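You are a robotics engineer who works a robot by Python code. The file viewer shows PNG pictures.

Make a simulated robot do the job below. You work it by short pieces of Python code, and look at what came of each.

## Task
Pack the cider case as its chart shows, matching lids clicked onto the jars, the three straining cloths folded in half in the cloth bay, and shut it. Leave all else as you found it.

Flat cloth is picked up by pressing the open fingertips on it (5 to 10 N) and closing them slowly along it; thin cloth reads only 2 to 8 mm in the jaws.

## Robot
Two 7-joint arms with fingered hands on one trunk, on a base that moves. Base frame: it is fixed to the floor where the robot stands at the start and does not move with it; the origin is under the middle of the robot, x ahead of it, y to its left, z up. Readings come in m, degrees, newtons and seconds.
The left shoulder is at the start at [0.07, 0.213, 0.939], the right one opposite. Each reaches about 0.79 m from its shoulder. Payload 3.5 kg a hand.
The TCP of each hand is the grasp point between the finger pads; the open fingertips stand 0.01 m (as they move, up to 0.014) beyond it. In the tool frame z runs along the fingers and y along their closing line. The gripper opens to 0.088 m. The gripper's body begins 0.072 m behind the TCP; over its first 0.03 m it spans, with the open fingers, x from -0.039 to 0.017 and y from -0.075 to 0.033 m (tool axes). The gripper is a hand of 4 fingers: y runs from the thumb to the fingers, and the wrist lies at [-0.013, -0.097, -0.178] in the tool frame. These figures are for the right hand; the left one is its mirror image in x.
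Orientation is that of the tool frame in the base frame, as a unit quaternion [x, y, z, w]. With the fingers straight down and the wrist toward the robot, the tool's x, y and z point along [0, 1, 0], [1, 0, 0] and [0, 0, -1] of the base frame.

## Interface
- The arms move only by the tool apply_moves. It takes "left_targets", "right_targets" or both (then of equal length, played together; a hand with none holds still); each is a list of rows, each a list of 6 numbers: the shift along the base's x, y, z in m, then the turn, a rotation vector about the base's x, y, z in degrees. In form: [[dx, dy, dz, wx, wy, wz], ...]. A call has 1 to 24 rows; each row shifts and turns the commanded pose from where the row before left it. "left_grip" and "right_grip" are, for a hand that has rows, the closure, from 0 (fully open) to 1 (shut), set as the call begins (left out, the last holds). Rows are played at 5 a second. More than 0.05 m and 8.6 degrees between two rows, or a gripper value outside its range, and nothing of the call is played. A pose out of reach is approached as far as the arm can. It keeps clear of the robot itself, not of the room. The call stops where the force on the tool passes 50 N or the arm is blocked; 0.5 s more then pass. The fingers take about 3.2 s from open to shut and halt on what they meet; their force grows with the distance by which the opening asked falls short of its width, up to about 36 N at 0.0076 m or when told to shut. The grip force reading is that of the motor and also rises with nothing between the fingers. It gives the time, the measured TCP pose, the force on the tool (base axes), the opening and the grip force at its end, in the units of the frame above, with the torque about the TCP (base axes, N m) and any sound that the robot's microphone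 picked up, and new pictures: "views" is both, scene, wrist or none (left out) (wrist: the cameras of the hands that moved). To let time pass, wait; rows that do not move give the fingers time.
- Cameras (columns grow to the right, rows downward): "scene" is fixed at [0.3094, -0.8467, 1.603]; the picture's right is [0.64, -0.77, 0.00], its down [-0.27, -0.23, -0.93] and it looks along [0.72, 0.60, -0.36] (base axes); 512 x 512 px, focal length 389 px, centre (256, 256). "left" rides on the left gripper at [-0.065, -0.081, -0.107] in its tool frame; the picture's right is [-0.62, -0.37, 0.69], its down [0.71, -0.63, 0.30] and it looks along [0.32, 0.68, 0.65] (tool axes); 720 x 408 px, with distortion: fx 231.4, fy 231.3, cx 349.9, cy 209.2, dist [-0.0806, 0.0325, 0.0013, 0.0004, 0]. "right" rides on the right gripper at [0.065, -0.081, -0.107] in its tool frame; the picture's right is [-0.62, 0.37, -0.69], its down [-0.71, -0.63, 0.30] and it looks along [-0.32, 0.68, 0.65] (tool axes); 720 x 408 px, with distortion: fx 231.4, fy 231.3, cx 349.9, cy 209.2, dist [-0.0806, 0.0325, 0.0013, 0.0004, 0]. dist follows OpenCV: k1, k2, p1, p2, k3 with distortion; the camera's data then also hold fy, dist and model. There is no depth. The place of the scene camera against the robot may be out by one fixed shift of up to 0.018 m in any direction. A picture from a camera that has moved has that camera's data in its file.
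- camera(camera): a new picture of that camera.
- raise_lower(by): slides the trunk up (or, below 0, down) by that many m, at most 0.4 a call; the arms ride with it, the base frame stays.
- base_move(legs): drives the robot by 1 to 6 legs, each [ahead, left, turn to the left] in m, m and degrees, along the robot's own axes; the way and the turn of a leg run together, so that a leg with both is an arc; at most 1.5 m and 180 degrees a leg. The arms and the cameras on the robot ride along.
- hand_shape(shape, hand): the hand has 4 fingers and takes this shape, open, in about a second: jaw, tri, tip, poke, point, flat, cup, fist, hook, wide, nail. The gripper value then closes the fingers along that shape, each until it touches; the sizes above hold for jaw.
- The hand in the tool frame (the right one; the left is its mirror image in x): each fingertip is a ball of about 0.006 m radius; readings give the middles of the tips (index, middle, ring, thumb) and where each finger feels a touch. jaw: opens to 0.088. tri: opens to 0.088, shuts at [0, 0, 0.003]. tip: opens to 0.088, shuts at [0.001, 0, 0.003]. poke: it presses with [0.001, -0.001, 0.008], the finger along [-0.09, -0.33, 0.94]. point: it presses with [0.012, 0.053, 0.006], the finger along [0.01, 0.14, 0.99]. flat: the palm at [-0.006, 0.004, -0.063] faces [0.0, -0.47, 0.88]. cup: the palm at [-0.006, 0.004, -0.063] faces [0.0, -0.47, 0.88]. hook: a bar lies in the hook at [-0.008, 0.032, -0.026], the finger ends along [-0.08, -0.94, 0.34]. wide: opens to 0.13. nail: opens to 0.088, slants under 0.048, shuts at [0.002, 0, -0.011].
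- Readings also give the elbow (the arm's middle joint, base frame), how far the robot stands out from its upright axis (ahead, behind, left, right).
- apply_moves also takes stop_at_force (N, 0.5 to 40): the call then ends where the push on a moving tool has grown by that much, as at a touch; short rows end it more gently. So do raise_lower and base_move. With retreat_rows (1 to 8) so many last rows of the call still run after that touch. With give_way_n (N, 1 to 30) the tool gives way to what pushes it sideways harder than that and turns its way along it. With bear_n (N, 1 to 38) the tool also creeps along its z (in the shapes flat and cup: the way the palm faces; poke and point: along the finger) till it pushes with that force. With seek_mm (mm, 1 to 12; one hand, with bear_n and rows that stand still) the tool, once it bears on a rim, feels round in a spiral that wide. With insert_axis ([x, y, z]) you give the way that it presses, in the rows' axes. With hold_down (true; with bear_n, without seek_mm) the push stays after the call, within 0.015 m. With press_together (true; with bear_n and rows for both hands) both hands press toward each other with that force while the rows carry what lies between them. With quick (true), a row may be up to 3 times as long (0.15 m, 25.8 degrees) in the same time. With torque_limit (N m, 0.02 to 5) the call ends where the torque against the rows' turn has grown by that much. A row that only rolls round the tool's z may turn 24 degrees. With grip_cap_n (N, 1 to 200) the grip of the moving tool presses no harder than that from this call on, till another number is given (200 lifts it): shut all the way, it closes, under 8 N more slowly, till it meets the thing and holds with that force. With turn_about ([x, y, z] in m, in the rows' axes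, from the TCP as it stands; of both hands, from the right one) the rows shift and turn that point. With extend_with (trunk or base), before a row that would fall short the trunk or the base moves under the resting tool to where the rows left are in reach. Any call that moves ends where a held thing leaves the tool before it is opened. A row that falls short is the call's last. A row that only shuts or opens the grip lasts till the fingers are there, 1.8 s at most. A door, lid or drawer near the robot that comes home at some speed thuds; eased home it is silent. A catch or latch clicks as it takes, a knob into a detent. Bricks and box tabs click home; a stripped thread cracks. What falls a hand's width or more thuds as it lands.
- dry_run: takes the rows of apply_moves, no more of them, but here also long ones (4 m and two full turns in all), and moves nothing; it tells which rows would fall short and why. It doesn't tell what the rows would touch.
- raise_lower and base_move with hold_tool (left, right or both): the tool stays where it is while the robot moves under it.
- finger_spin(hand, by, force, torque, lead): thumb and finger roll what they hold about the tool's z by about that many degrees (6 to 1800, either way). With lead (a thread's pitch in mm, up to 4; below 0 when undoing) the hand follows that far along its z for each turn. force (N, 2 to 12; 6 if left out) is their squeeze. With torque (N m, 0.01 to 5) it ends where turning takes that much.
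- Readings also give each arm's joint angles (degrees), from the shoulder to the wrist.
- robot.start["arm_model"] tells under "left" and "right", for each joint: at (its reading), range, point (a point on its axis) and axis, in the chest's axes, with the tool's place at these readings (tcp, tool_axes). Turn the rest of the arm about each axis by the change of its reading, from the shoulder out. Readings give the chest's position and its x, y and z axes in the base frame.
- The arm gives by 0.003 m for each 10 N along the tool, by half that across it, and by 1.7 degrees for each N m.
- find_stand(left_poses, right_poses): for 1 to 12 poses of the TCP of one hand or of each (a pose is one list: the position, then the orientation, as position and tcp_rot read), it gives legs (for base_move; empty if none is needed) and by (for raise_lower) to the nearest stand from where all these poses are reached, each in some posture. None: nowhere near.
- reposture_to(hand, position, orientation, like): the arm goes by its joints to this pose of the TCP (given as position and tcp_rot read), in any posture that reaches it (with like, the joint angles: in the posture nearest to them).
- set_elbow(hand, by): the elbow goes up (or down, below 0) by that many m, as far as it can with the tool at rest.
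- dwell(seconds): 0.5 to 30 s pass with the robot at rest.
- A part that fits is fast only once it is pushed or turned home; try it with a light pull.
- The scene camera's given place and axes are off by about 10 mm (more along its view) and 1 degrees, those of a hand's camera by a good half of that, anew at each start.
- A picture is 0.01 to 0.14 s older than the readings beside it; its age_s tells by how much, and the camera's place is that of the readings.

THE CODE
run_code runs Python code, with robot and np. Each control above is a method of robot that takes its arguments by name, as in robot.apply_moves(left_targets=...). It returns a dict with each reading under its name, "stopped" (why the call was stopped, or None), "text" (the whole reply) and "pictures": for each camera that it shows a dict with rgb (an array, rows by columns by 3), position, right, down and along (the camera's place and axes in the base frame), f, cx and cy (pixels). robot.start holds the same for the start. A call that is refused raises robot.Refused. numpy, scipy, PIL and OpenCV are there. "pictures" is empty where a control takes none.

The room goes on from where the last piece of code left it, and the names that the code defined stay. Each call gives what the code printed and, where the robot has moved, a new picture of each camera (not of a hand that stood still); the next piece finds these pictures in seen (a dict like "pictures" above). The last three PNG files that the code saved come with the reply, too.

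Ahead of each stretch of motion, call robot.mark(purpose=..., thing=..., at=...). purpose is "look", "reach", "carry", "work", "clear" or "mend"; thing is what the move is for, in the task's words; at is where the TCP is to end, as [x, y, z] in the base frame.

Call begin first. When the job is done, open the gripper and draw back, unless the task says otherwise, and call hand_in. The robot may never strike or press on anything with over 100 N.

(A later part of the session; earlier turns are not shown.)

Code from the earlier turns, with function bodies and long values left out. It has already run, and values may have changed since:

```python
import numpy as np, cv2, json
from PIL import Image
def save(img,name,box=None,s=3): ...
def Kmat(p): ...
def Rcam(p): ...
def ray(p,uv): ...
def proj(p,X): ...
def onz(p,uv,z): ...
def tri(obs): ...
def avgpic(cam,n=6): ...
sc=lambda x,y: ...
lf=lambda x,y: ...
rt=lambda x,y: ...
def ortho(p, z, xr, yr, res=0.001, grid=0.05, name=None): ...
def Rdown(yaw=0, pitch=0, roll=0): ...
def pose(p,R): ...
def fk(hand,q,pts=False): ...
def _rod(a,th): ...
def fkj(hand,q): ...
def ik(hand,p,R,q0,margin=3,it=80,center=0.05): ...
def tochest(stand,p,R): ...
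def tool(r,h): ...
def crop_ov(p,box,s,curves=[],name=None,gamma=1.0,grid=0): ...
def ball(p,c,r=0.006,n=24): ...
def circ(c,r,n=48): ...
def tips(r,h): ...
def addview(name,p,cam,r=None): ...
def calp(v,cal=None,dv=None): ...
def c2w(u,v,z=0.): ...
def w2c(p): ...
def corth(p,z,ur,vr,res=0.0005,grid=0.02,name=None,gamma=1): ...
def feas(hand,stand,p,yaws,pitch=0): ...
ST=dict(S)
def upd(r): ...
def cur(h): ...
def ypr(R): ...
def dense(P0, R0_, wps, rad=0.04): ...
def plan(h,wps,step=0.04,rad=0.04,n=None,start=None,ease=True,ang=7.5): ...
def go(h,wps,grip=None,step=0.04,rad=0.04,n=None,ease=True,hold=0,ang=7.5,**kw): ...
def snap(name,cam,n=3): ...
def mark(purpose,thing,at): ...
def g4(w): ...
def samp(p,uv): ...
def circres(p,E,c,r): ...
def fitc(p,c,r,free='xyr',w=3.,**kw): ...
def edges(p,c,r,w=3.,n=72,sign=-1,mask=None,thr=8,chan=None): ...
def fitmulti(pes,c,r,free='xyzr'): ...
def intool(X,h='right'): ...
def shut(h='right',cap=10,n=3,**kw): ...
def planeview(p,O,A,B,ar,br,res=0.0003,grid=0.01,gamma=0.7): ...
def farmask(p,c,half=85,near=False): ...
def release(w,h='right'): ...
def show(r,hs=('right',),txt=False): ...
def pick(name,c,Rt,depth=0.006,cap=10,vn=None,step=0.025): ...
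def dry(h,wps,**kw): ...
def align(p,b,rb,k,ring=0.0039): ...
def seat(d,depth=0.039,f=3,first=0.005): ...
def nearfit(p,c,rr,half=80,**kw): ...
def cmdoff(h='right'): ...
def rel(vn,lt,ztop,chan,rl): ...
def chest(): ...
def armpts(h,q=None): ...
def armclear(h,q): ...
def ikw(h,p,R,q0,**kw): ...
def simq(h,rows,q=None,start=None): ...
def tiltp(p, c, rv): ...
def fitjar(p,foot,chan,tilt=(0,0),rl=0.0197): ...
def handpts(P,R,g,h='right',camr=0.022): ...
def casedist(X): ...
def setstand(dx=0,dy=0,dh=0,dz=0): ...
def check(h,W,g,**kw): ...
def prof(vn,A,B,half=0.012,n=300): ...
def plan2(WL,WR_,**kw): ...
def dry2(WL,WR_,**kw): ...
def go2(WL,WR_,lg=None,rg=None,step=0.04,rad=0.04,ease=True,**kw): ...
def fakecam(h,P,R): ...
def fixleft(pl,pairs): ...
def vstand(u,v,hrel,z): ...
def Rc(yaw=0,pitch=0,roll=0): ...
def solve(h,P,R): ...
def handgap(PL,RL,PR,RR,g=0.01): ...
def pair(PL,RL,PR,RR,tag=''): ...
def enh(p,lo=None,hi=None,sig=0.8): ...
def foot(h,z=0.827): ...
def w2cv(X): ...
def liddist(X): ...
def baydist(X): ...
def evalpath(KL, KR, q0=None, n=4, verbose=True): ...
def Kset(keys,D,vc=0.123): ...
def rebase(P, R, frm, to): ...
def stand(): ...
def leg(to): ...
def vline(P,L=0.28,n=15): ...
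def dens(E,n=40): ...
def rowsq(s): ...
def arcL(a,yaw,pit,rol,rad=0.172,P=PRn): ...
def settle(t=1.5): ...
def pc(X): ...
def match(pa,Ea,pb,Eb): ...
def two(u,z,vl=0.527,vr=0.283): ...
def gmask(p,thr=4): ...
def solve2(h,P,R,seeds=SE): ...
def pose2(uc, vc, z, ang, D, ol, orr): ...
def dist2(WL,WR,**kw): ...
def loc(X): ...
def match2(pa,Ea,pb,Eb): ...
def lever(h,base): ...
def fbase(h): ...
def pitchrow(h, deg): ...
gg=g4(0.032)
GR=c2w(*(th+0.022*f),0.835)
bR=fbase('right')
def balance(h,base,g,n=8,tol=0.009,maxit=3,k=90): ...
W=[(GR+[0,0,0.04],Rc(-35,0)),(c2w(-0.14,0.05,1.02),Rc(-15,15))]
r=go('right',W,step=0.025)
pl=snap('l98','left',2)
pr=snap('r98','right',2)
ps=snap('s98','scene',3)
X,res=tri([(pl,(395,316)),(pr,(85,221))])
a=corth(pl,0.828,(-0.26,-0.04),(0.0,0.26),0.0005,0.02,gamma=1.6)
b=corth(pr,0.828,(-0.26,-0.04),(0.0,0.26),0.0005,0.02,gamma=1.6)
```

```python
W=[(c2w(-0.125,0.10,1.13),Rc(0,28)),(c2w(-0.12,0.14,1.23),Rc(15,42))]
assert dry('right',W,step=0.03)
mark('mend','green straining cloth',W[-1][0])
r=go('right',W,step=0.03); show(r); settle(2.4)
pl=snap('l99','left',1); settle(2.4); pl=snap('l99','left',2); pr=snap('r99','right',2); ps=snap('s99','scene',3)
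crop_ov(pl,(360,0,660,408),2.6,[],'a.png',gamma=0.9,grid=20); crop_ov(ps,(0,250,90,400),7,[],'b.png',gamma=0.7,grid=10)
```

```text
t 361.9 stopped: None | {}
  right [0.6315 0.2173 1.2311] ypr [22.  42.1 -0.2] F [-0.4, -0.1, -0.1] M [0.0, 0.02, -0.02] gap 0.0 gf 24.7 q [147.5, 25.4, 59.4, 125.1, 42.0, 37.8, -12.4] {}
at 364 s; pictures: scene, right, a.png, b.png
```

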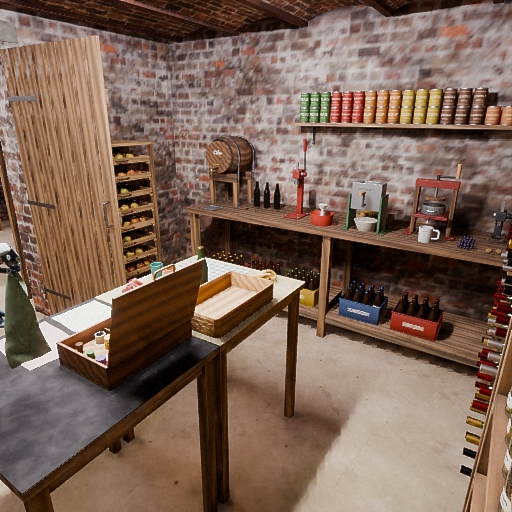

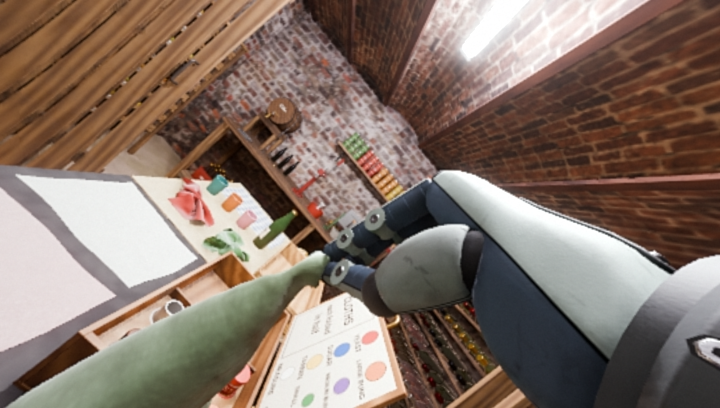

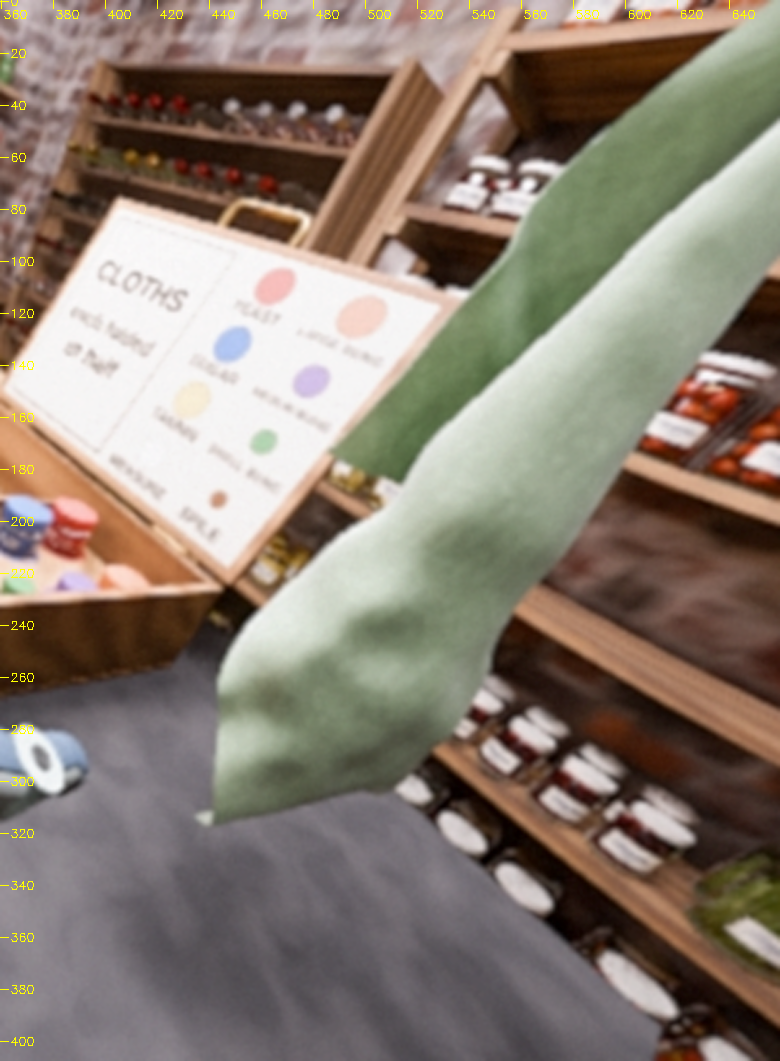

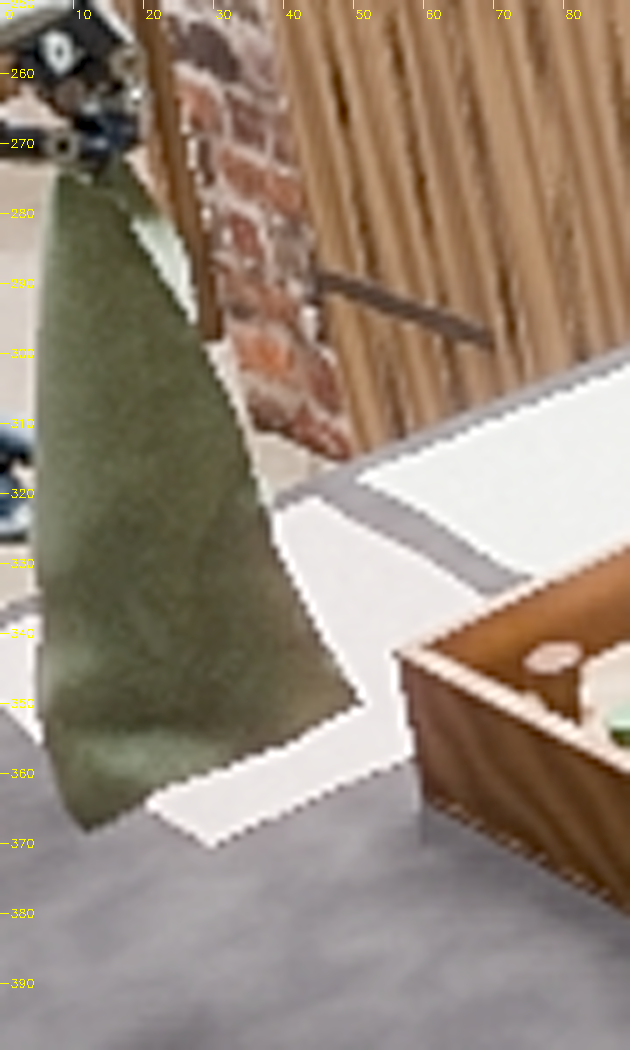

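```python
X,res=tri([(pl,(487,174)),(ps,(51,350))]); print('A',pc(X),res,np.linalg.norm(X-cur('right')[0]))
WR=[(c2w(-0.12,0.14,1.23),Rc(75,40))]; WL=[(c2w(-0.095,0.275,0.985),Rc(0,0,-85))]
print(np.round(evalpath([cur('left')]+WL,[cur('right')]+WR),3))
if dry2(WL,WR,step=0.02):
    mark('mend','green straining cloth',WL[0][0])
    r=go2(WL,WR,step=0.02); show(r,('left','right'))
    p_old=pl
    for i in range(3): settle(2.0); robot.camera(camera='left')
    pl=snap('l100','left',2); pr=snap('r100','right',2); ps=snap('s100','scene',3)
    crop_ov(pl,(320,60,660,408),2.8,[],'a.png',gamma=0.9,grid=20); crop_ov(ps,(0,250,90,400),7,[],'b.png',gamma=0.7,grid=10)
```

```text
A [-0.076  0.1    1.014] [[4.5, 25.9], [4.4, -12.3]] 0.22485425616869978
0 [89, 68, 55, 104, -20, -14, -29] [147, 25, 59, 125, 42, 38, -13] [0.0, 40.327, 0.506, 0.344, 0.142, 0.0, 19.377, 0.327, 0.242, 0.333, 0.27]
1 [76, 57, 60, 99, -34, -8, -17] [124, 41, 58, 93, -10, -36, -69] [0.0, 44.907, 0.447, 0.289, 0.091, 0.0, 45.568, 0.214, 0.17, 0.331, 0.257]
[ 0.    40.327  0.447  0.289  0.091  0.    19.377  0.214  0.17   0.331  0.257]
t 366.8 stopped: stopped in row 10 (right hand): the held thing left the tool; the commanded pose is now the measured one | {}
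  left [0.6394 0.3547 0.9853] ypr [  6.8  -0.2 -84.9] F [4.2, -0.4, -0.5] M [-0.03, 0.0, -0.39] gap 0.0517 gf 0.0 q [77.1, 57.7, 59.4, 100.0, -34.2, -7.4, -17.2] {}
  right [0.6302 0.2166 1.229 ] ypr [81.9 40.1 -0.2] F [-0.5, -0.1, 0.4] M [-0.03, 0.0, -0.06] gap 0.0 gf 16.8 q [125.6, 41.3, 57.2, 94.1, -11.1, -34.8, -68.3] {}
at 367 s; pictures: scene, right, left, a.png, b.png
```

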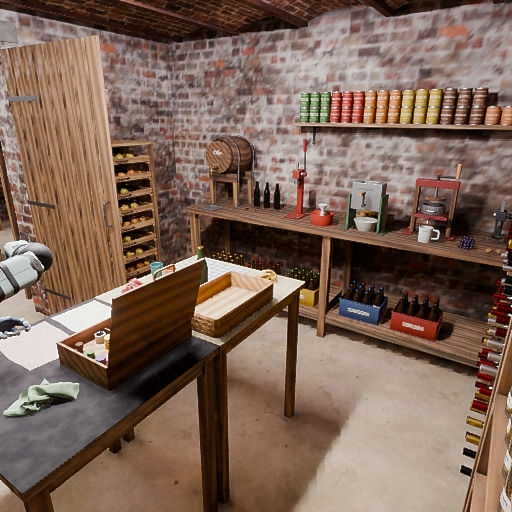

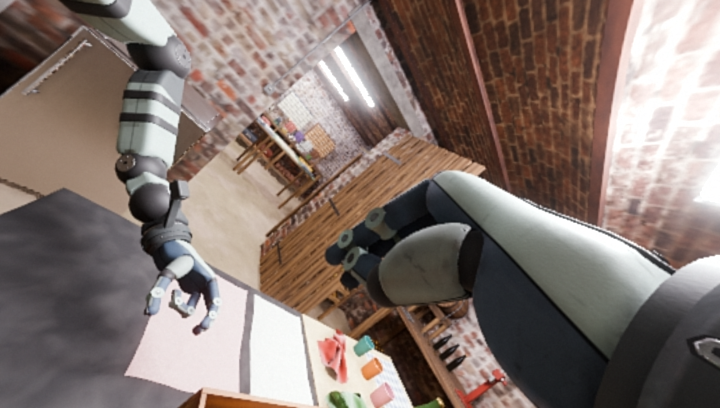

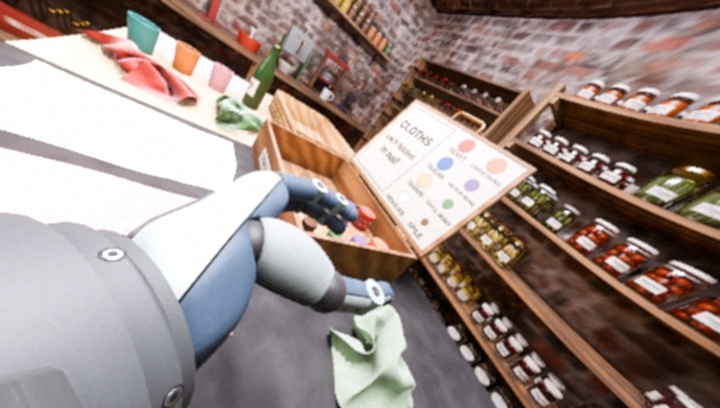

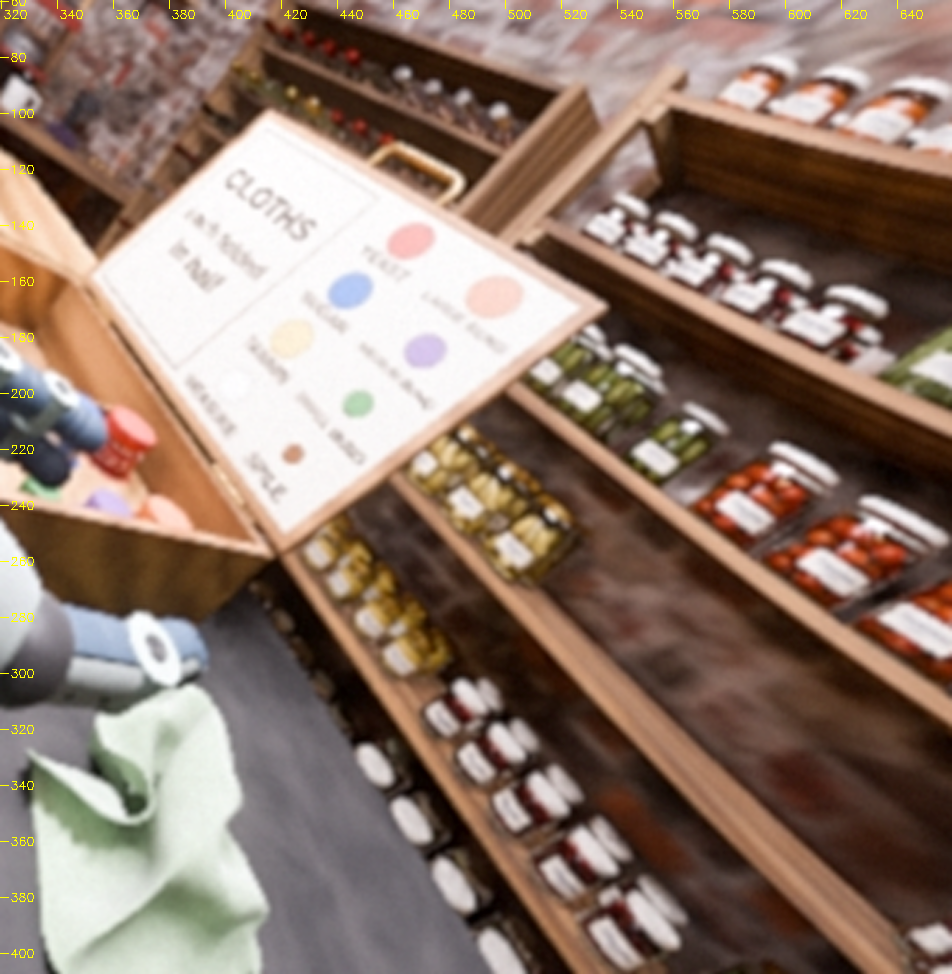

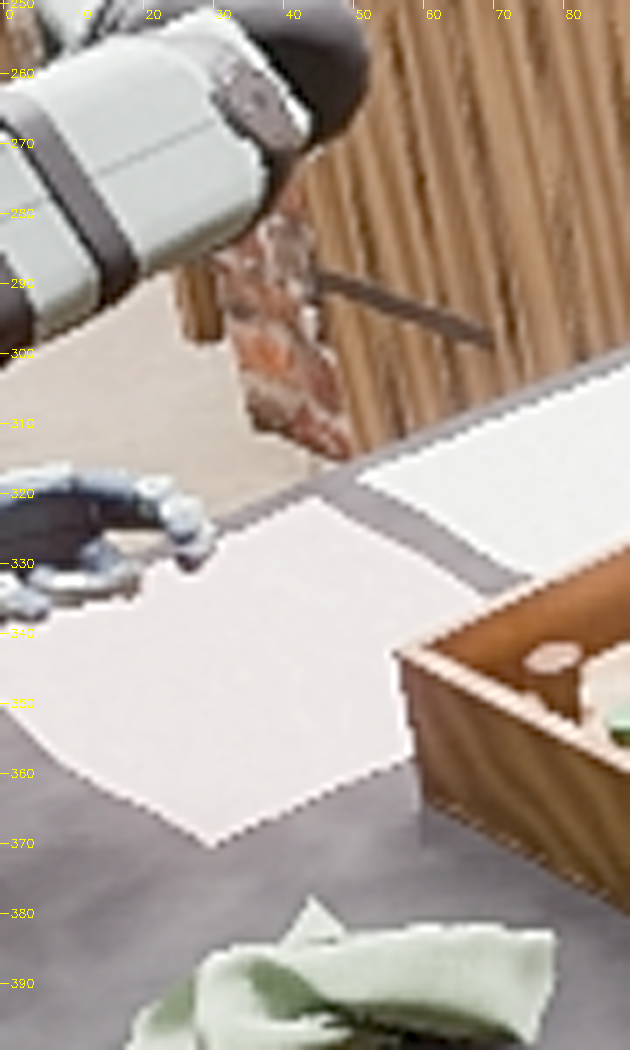

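```python
print(ST['right_fingertips'])
crop_ov(ps,(0,365,95,430),11,[],'b.png',gamma=1.5,grid=10)
K=pose2(-0.15,0.15,0.96,-90,0.24,(-15,0,0),(10,0,0))
WL=[K[0]]; WR=[K[1]]
print(np.round(evalpath([cur('left')]+WL,[cur('right')]+WR,n=8),3))
if dry2(WL,WR,step=0.04):
    mark('mend','green straining cloth',WR[0][0])
    r=go2(WL,WR,lg=g4(0.032),rg=g4(0.032),step=0.04); show(r,('left','right'))
    pl=snap('l101','left',4); pr=snap('r101','right',4)
    a=corth(pl,0.829,(-0.31,0.01),(-0.01,0.29),0.0005,0.02,gamma=1.6); b=corth(pr,0.829,(-0.31,0.01),(-0.01,0.29),0.0005,0.02,gamma=1.6)
    Image.fromarray(np.hstack([np.array(a),np.array(b)])).save('a.png')
```

```text
[[0.0055, -0.0024, 0.0012], [-0.0086, -0.0091, -0.0044], [-0.0205, -0.0041, -0.0544], [-0.0011, 0.0025, -0.0019]]
0 [77, 57, 60, 99, -34, -8, -17] [125, 41, 57, 93, -11, -35, -68] [0.0, 44.681, 0.447, 0.289, 0.091, 0.0, 44.852, 0.214, 0.17, 0.331, 0.256]
1 [120, 29, 52, 121, 49, 24, -15] [126, 28, 40, 117, 34, 19, -25] [0.0, 22.935, 0.399, 0.279, 0.13, 0.0, 26.799, 0.219, 0.105, 0.126, 0.103]
[ 0.    22.928  0.399  0.279  0.091  0.    24.621  0.21   0.105  0.126  0.103]
t 370.7 stopped: None | {}
  left [0.5856 0.3433 0.9607] ypr [-8.2  0.2  0. ] F [0.9, -0.3, -0.4] M [0.03, 0.07, 0.0] gap 0.0328 gf 0.1 q [121.3, 28.7, 51.0, 121.9, 48.5, 24.6, -13.9] {}
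  right [0.6154 0.1061 0.9603] ypr [17.1  0.   0.2] F [-0.9, -0.1, 0.1] M [0.01, -0.07, -0.02] gap 0.0332 gf 0.0 q [126.5, 27.9, 39.9, 117.6, 33.9, 18.9, -24.8] {}
at 371 s; pictures: scene, right, left, b.png, a.png
```

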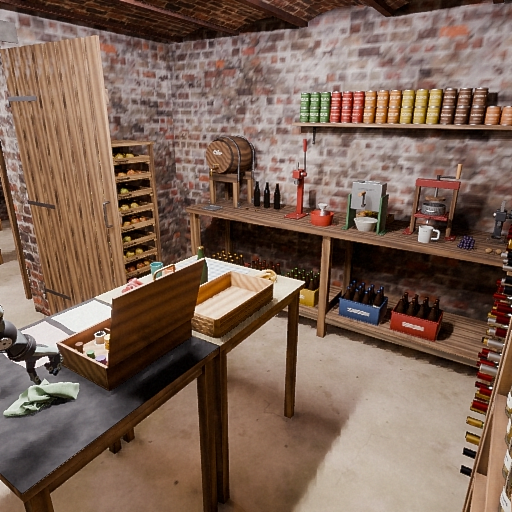

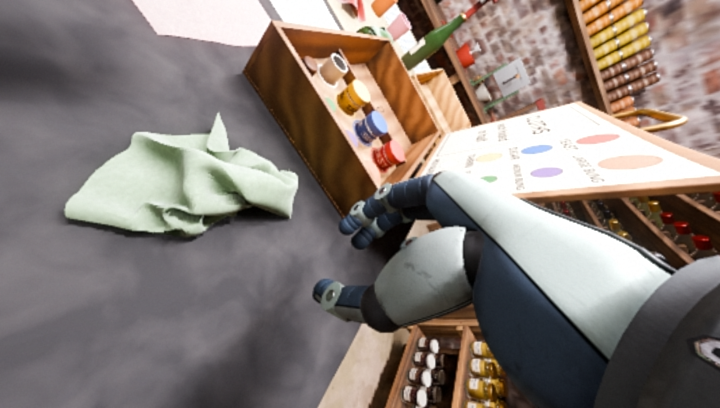

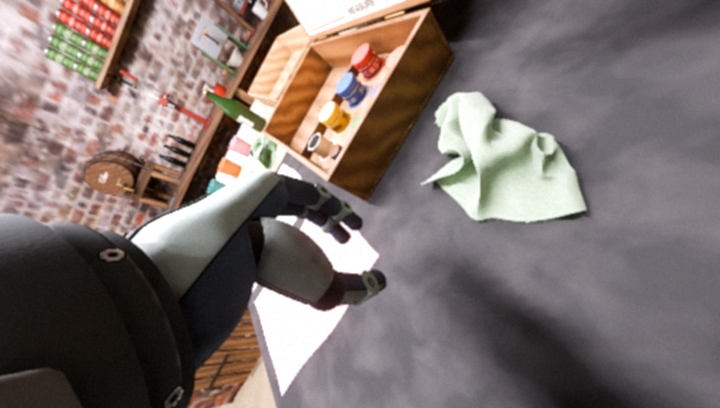

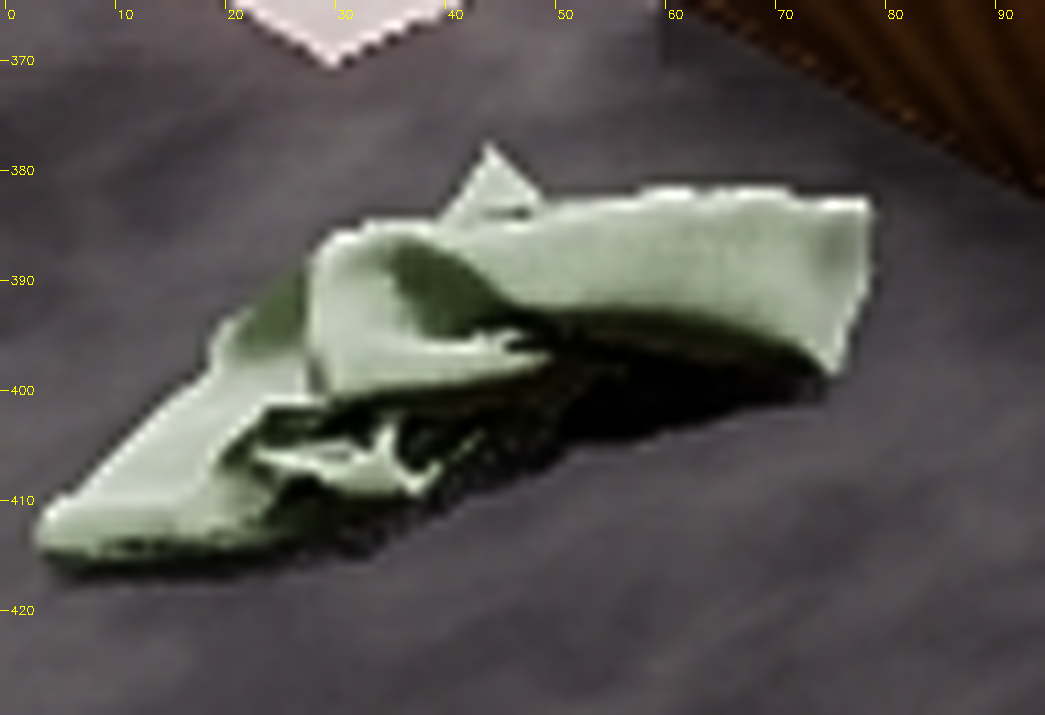

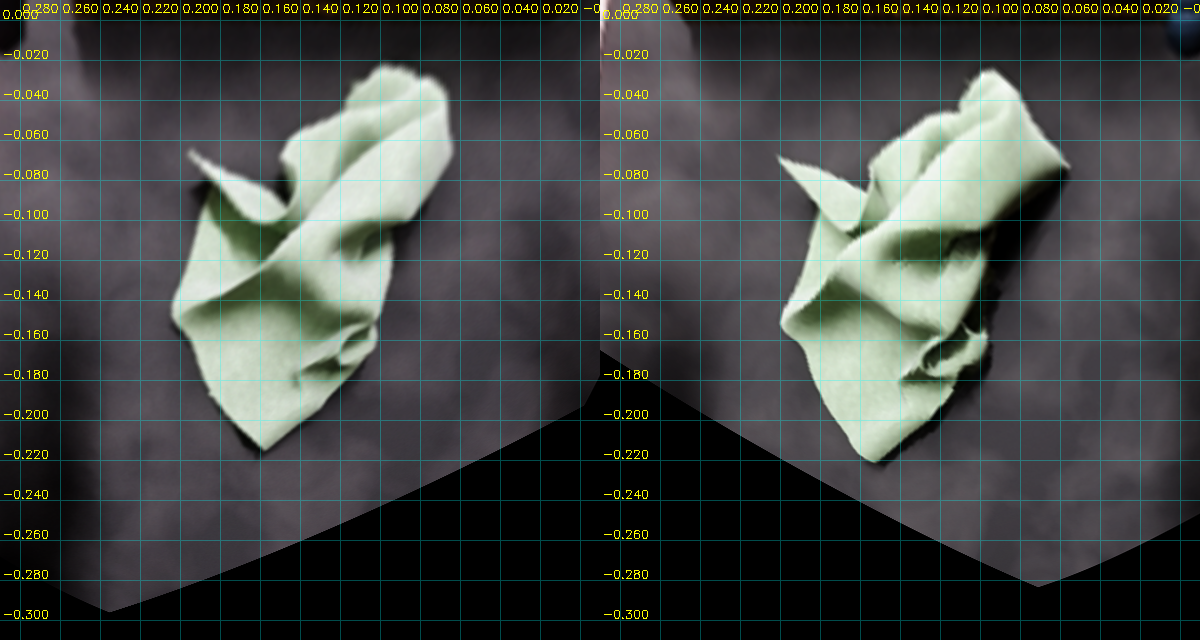

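```python
pl=snap('l101','left',8); pr=snap('r101','right',8)
crop_ov(pl,(410,80,600,235),6,[],'a.png',gamma=2.0,grid=20); crop_ov(pr,(130,100,310,245),6,[],'b.png',gamma=2.0,grid=20)
X,res=tri([(pl,(421,184)),(pr,(219,111))]); print('X',pc(X),res)
```

```text
X [-0.074  0.197  0.839] [[-0.0, -0.0], [-0.0, 0.0]]
at 371 s; pictures: a.png, b.png
```

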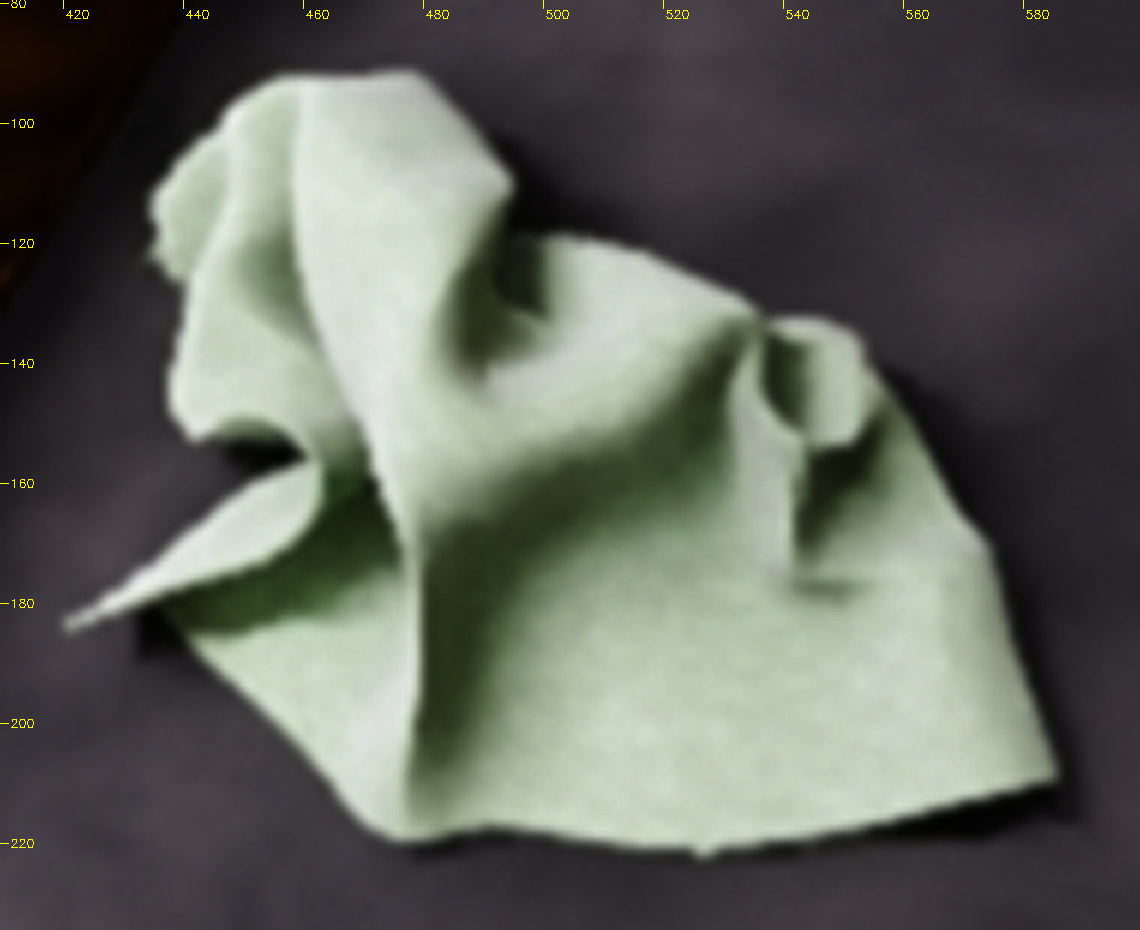

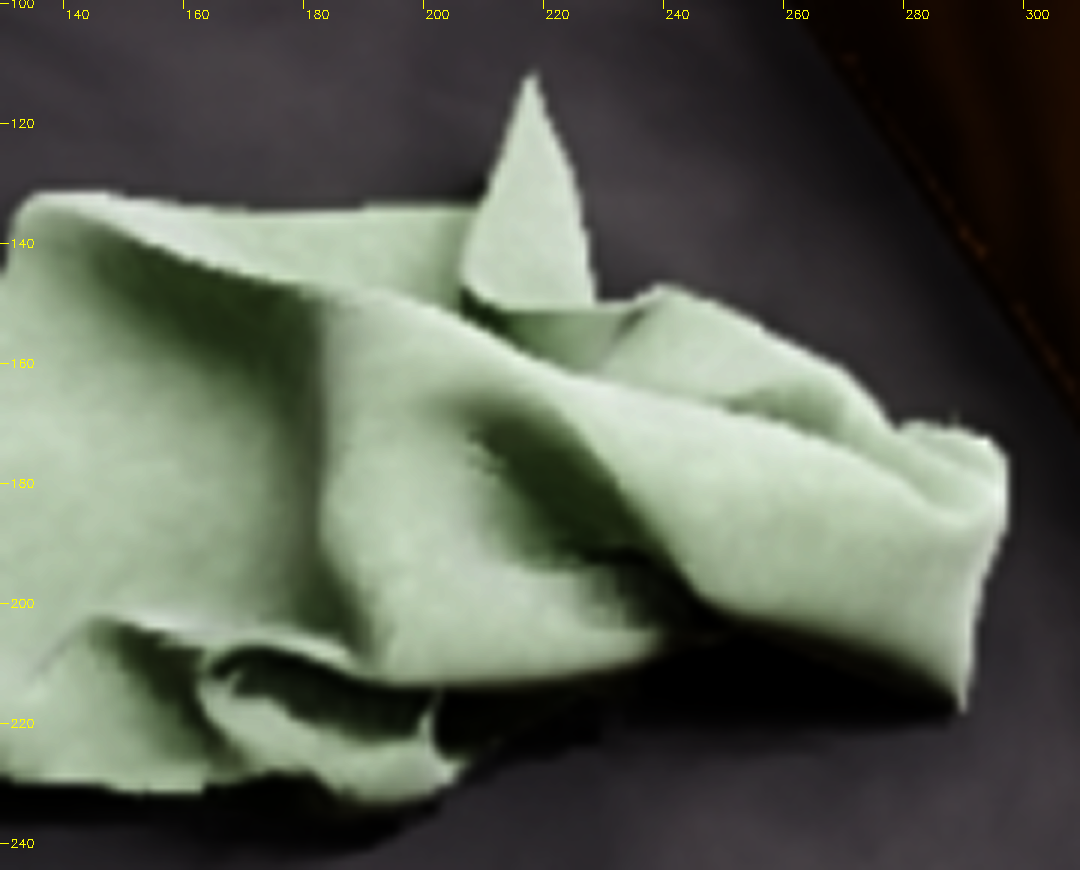

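```python
GL=c2w(-0.087,0.184,0.837); RL=Rc(-45)
WL=[(GL+[0,0,0.04],RL),(GL+[0,0,0.012],RL)]; WR=[(c2w(-0.15,-0.02,0.98),Rc(5,0,40)),(c2w(-0.15,-0.03,0.99),Rc(0,0,65))]
print(np.round(evalpath([cur('left')]+WL,[cur('right')]+WR),3))
if dry2(WL,WR,step=0.03,rad=0.02):
    mark('mend','green straining cloth',GL)
    r=go2(WL,WR,lg=g4(0.032),rg=g4(0.05),step=0.03,rad=0.02); show(r,('left','right'))
    pl=snap('l102','left',3); pr=snap('r102','right',3)
    crop_ov(pl,(310,190,470,330),6,foot('left',0.827),'a.png',gamma=1.0,grid=20)
```

```text
0 [121, 29, 51, 121, 48, 24, -14] [126, 28, 40, 117, 34, 19, -25] [0.0, 22.612, 0.399, 0.28, 0.13, 0.0, 27.012, 0.218, 0.104, 0.125, 0.102]
1 [103, 18, 49, 90, 21, 8, -58] [119, 60, 38, 109, 8, -8, -35] [0.0, 41.416, 0.286, 0.157, 0.036, 0.0, 34.995, 0.214, 0.101, 0.135, 0.169]
2 [99, 17, 48, 87, 19, 9, -59] [104, 67, 42, 103, -13, -20, -25] [0.0, 40.355, 0.279, 0.157, 0.03, 0.0, 41.327, 0.238, 0.103, 0.14, 0.194]
[ 0.    22.612  0.279  0.157  0.03   0.    27.012  0.206  0.097  0.125  0.102]
t 373.9 stopped: None | {}
  left [0.658  0.2655 0.8489] ypr [-38.2  -0.2  -0.2] F [0.7, -0.4, -0.4] M [0.04, 0.06, -0.02] gap 0.0328 gf 0.0 q [99.3, 17.3, 46.9, 88.3, 18.4, 9.7, -58.7] {}
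  right [0.6206 0.0452 0.9906] ypr [ 6.7 -0.4 65. ] F [-0.5, 0.2, -0.1] M [0.01, 0.0, -0.07] gap 0.0484 gf 0.2 q [105.7, 66.9, 40.7, 103.8, -13.3, -19.5, -25.1] {}
at 374 s; pictures: scene, right, left, a.png
```

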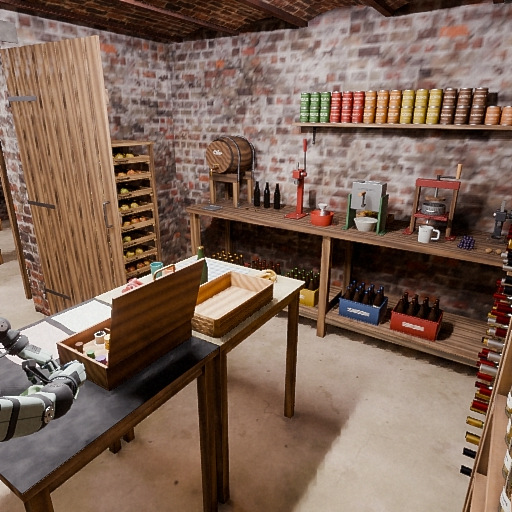

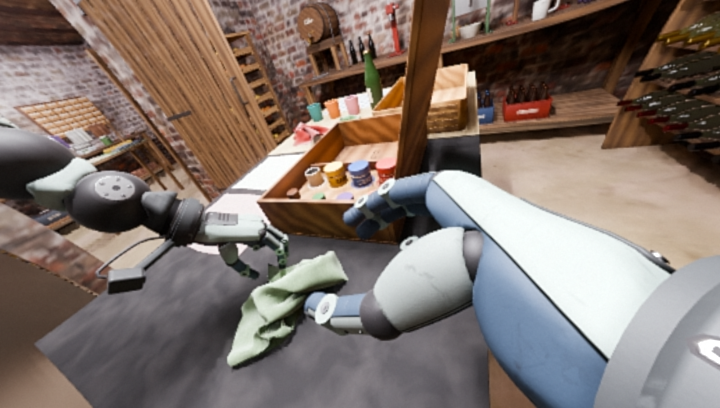

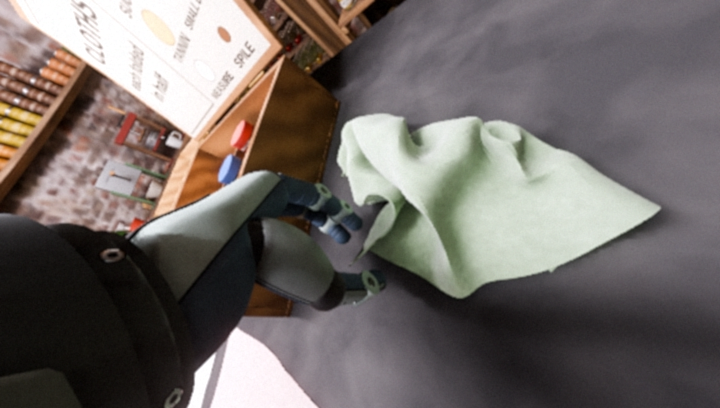

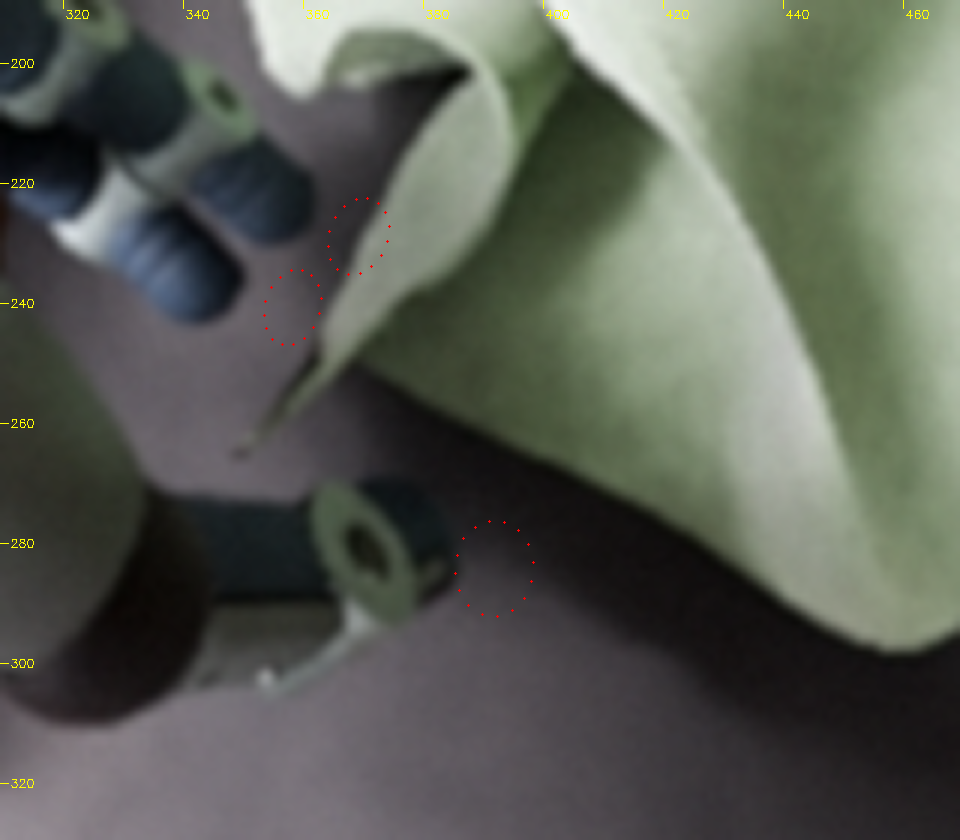

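```python
import inspect, time
pl=snap('l103','left'); pr=snap('r103','right'); ps=snap('s103','scene')
Image.fromarray(cv2.resize(pl['rgb'],None,fx=1.6,fy=1.6,interpolation=cv2.INTER_CUBIC)).save('a.png')
Image.fromarray(cv2.resize(pr['rgb'],None,fx=1.6,fy=1.6,interpolation=cv2.INTER_CUBIC)).save('b.png')
Image.fromarray(cv2.resize(ps['rgb'],None,fx=2,fy=2,interpolation=cv2.INTER_CUBIC)).save('c.png')
```

```text
at 374 s; pictures: a.png, b.png, c.png
```

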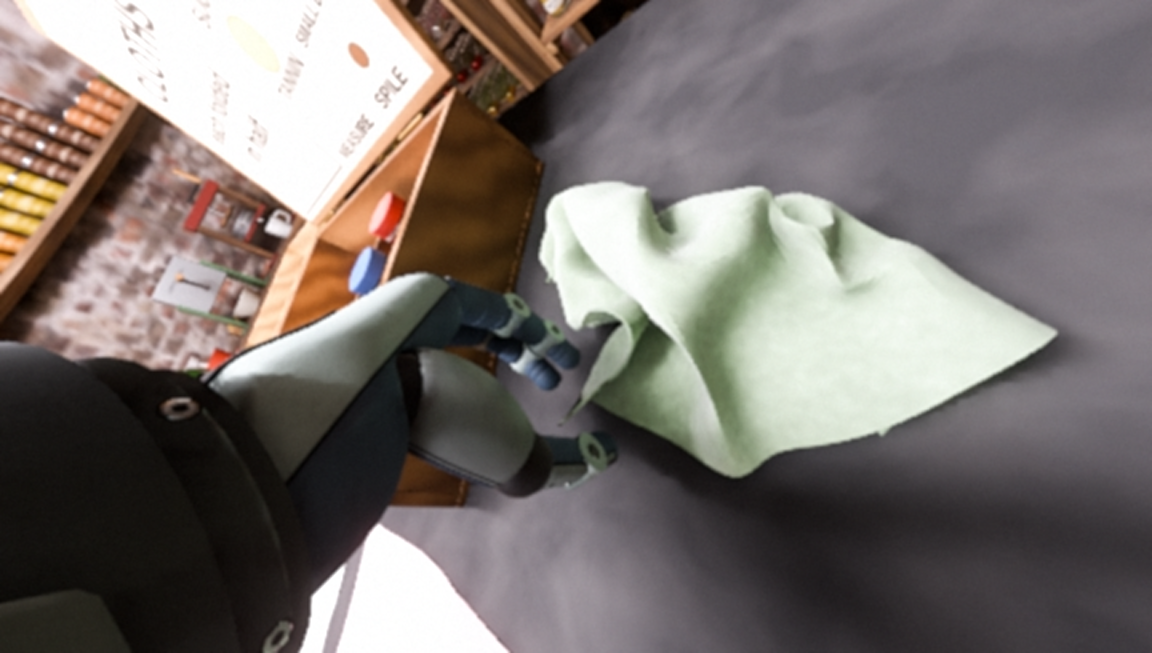

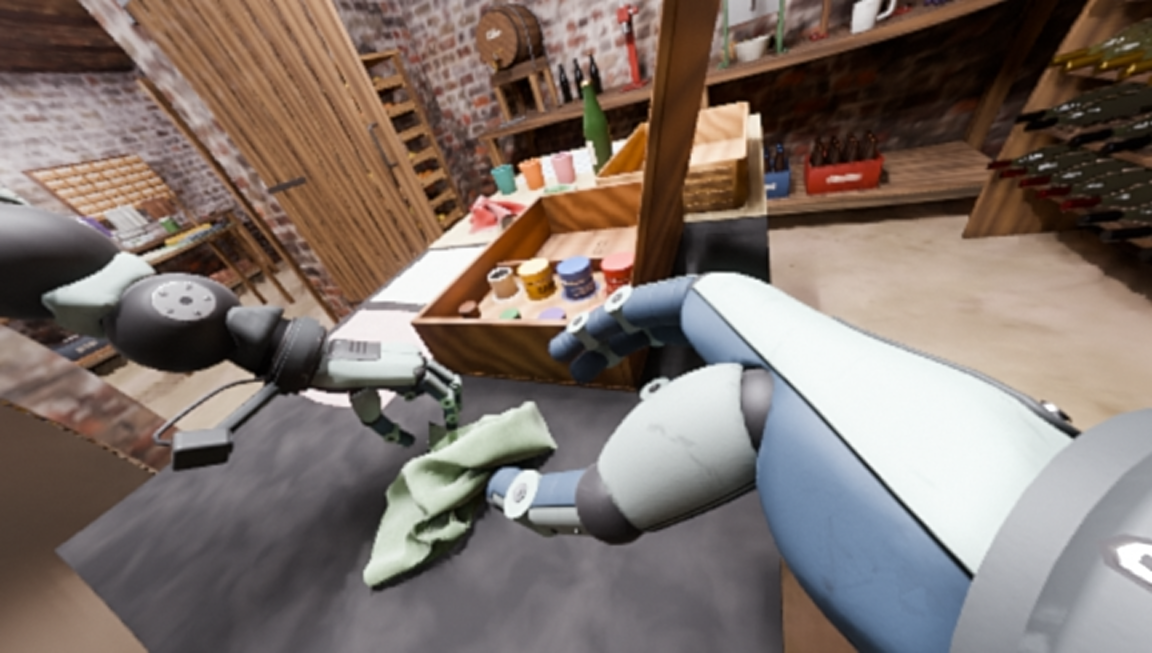

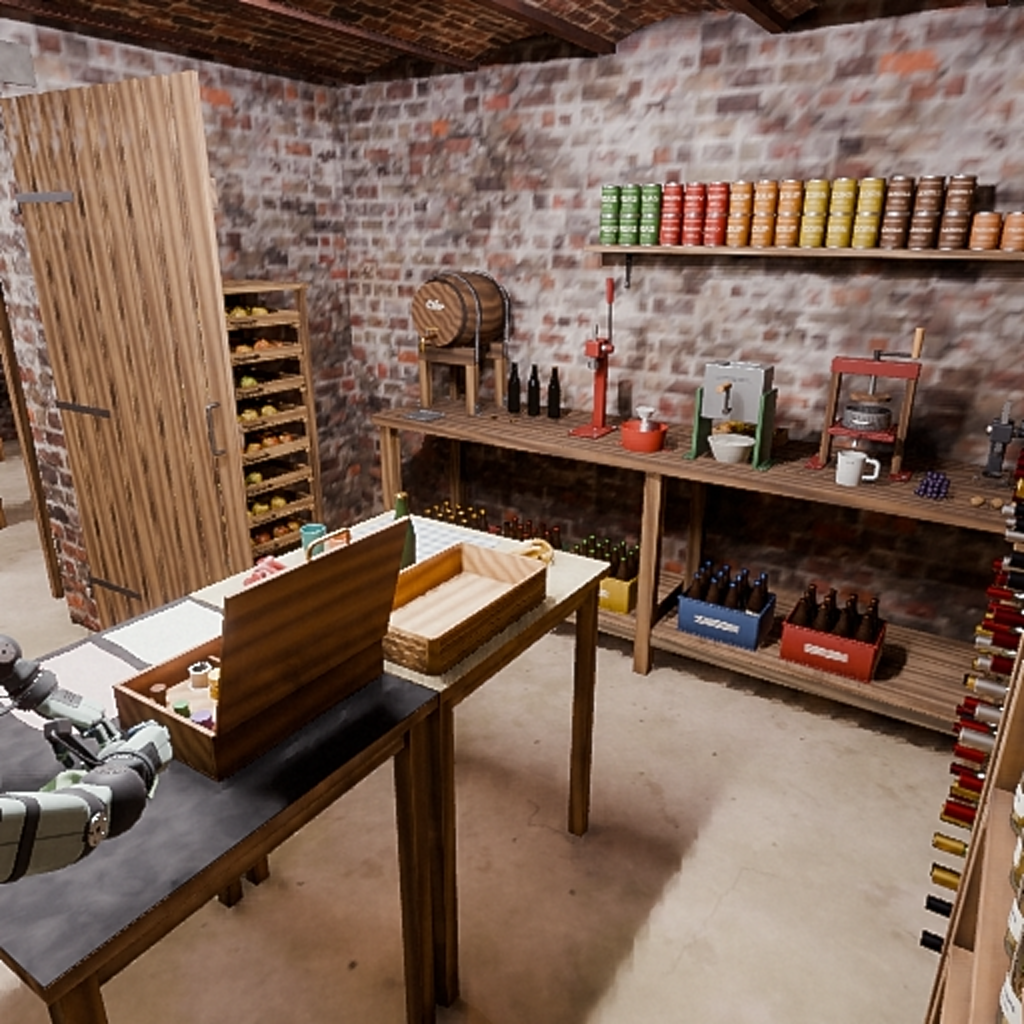

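```python
P,R=cur('left'); print(pc(P))
G=P.copy(); G[2]=0.836
mark('mend','green straining cloth',G)
r=go('left',[(G,R)],step=0.008,ease=False)
show(r,('left',))
r=shut('left',cap=15,n=6)
show(r,('left',)); print(np.round(ST['left_fingertips'],4))
pl=snap('l104','left'); pr=snap('r104','right')
crop_ov(pl,(280,100,520,320),4,name='a.png');crop_ov(pr,(200,200,380,380),5,name='b.png');
```

```text
[-0.087  0.184  0.849]
t 374.7 stopped: None | {}
  left [0.6578 0.2654 0.8356] ypr [-38.2  -0.2  -0.2] F [0.9, -0.2, -0.3] M [0.01, 0.09, -0.04] gap 0.0328 gf 0.0 q [97.5, 16.7, 46.2, 86.8, 17.1, 10.0, -59.4] {}
t 378.3 stopped: None | {}
  left [0.6582 0.2655 0.8362] ypr [-38.2  -0.2  -0.2] F [0.9, 0.0, -0.2] M [-0.01, 0.1, -0.05] gap 0.0 gf 14.7 q [97.6, 16.7, 46.2, 86.8, 17.1, 10.0, -59.4] {'left_mean force': [1.03, 0.0, -0.22]}
[[-0.0093  0.003   0.0038]
 [ 0.0077 -0.0028  0.0031]
 [ 0.0212 -0.005  -0.0536]
 [-0.0011 -0.0033  0.003 ]]
at 378 s; pictures: scene, left, a.png, b.png
```

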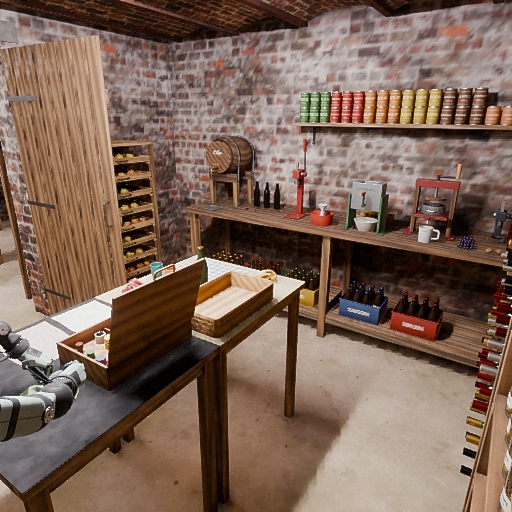

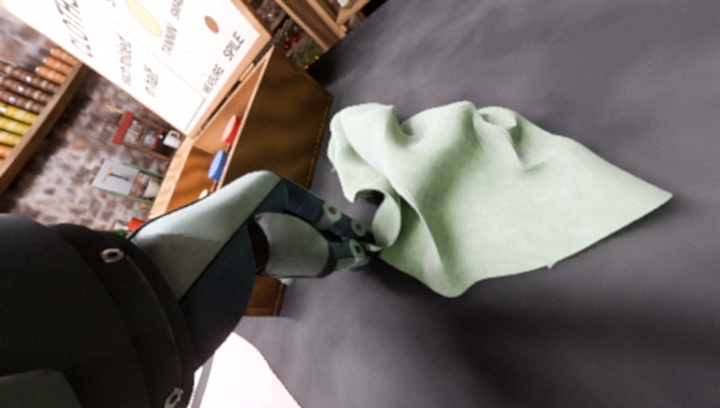

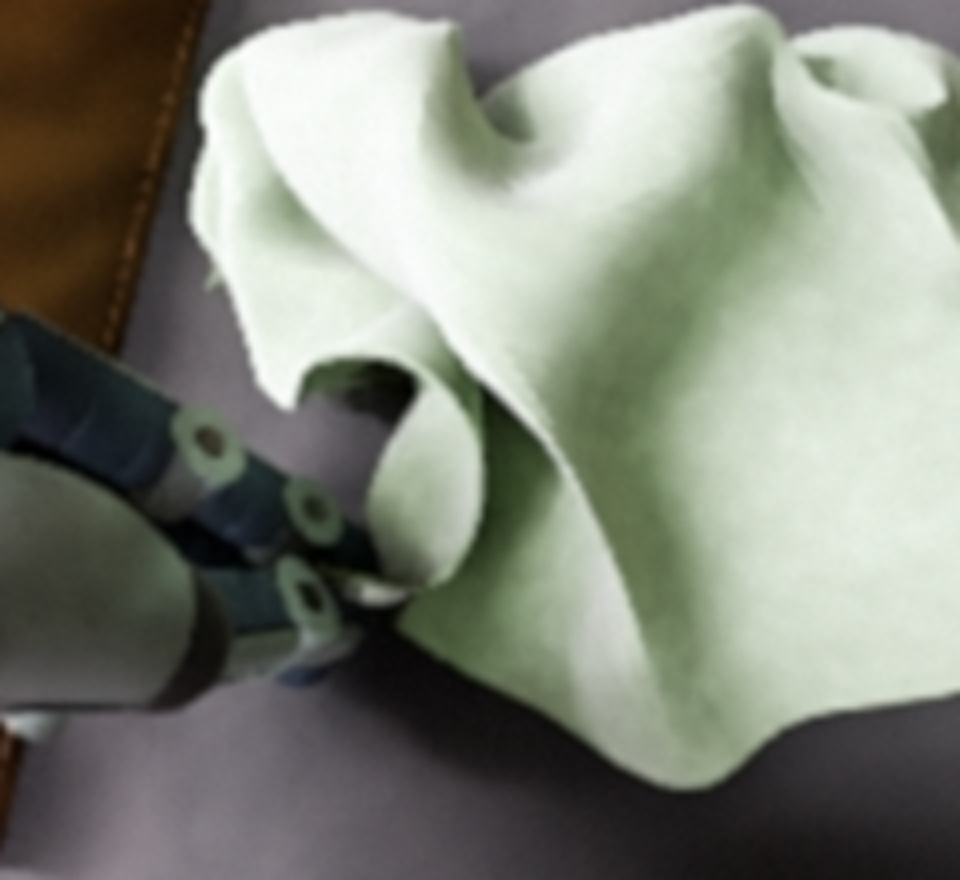

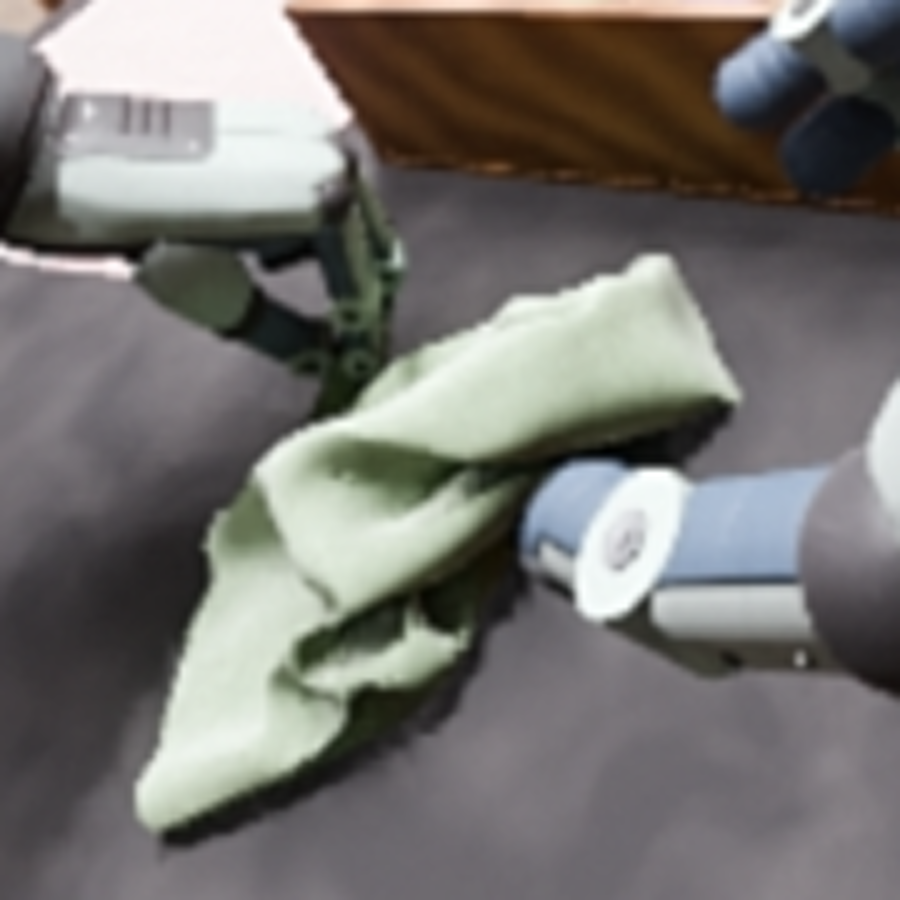

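```python
P,R=cur('left')
T=c2w(-0.125,0.19,1.0)
mark('mend','green straining cloth',c2w(-0.14,0.19,1.21))
r=go('left',[(P+[0,0,0.04],R),(T,R)],step=0.018)
show(r,('left',)); print(np.round(ST['left_fingertips'],4))
pl=snap('l105','left'); pr=snap('r105','right')
Image.fromarray(cv2.resize(pr['rgb'],None,fx=1.6,fy=1.6,interpolation=cv2.INTER_CUBIC)).save('b.png')
```

```text
t 381.0 stopped: None | {}
  left [0.6195 0.2665 1.0002] ypr [-38.   -0.2  -0.1] F [0.7, -0.4, -0.7] M [0.03, 0.05, -0.03] gap 0.0 gf 14.5 q [121.3, 24.8, 54.6, 107.2, 33.8, 3.9, -46.7] {}
[[-0.0093  0.003   0.0038]
 [ 0.0077 -0.0028  0.0031]
 [ 0.0225 -0.0041 -0.055 ]
 [-0.0011 -0.0033  0.003 ]]
at 381 s; pictures: scene, left, b.png
```

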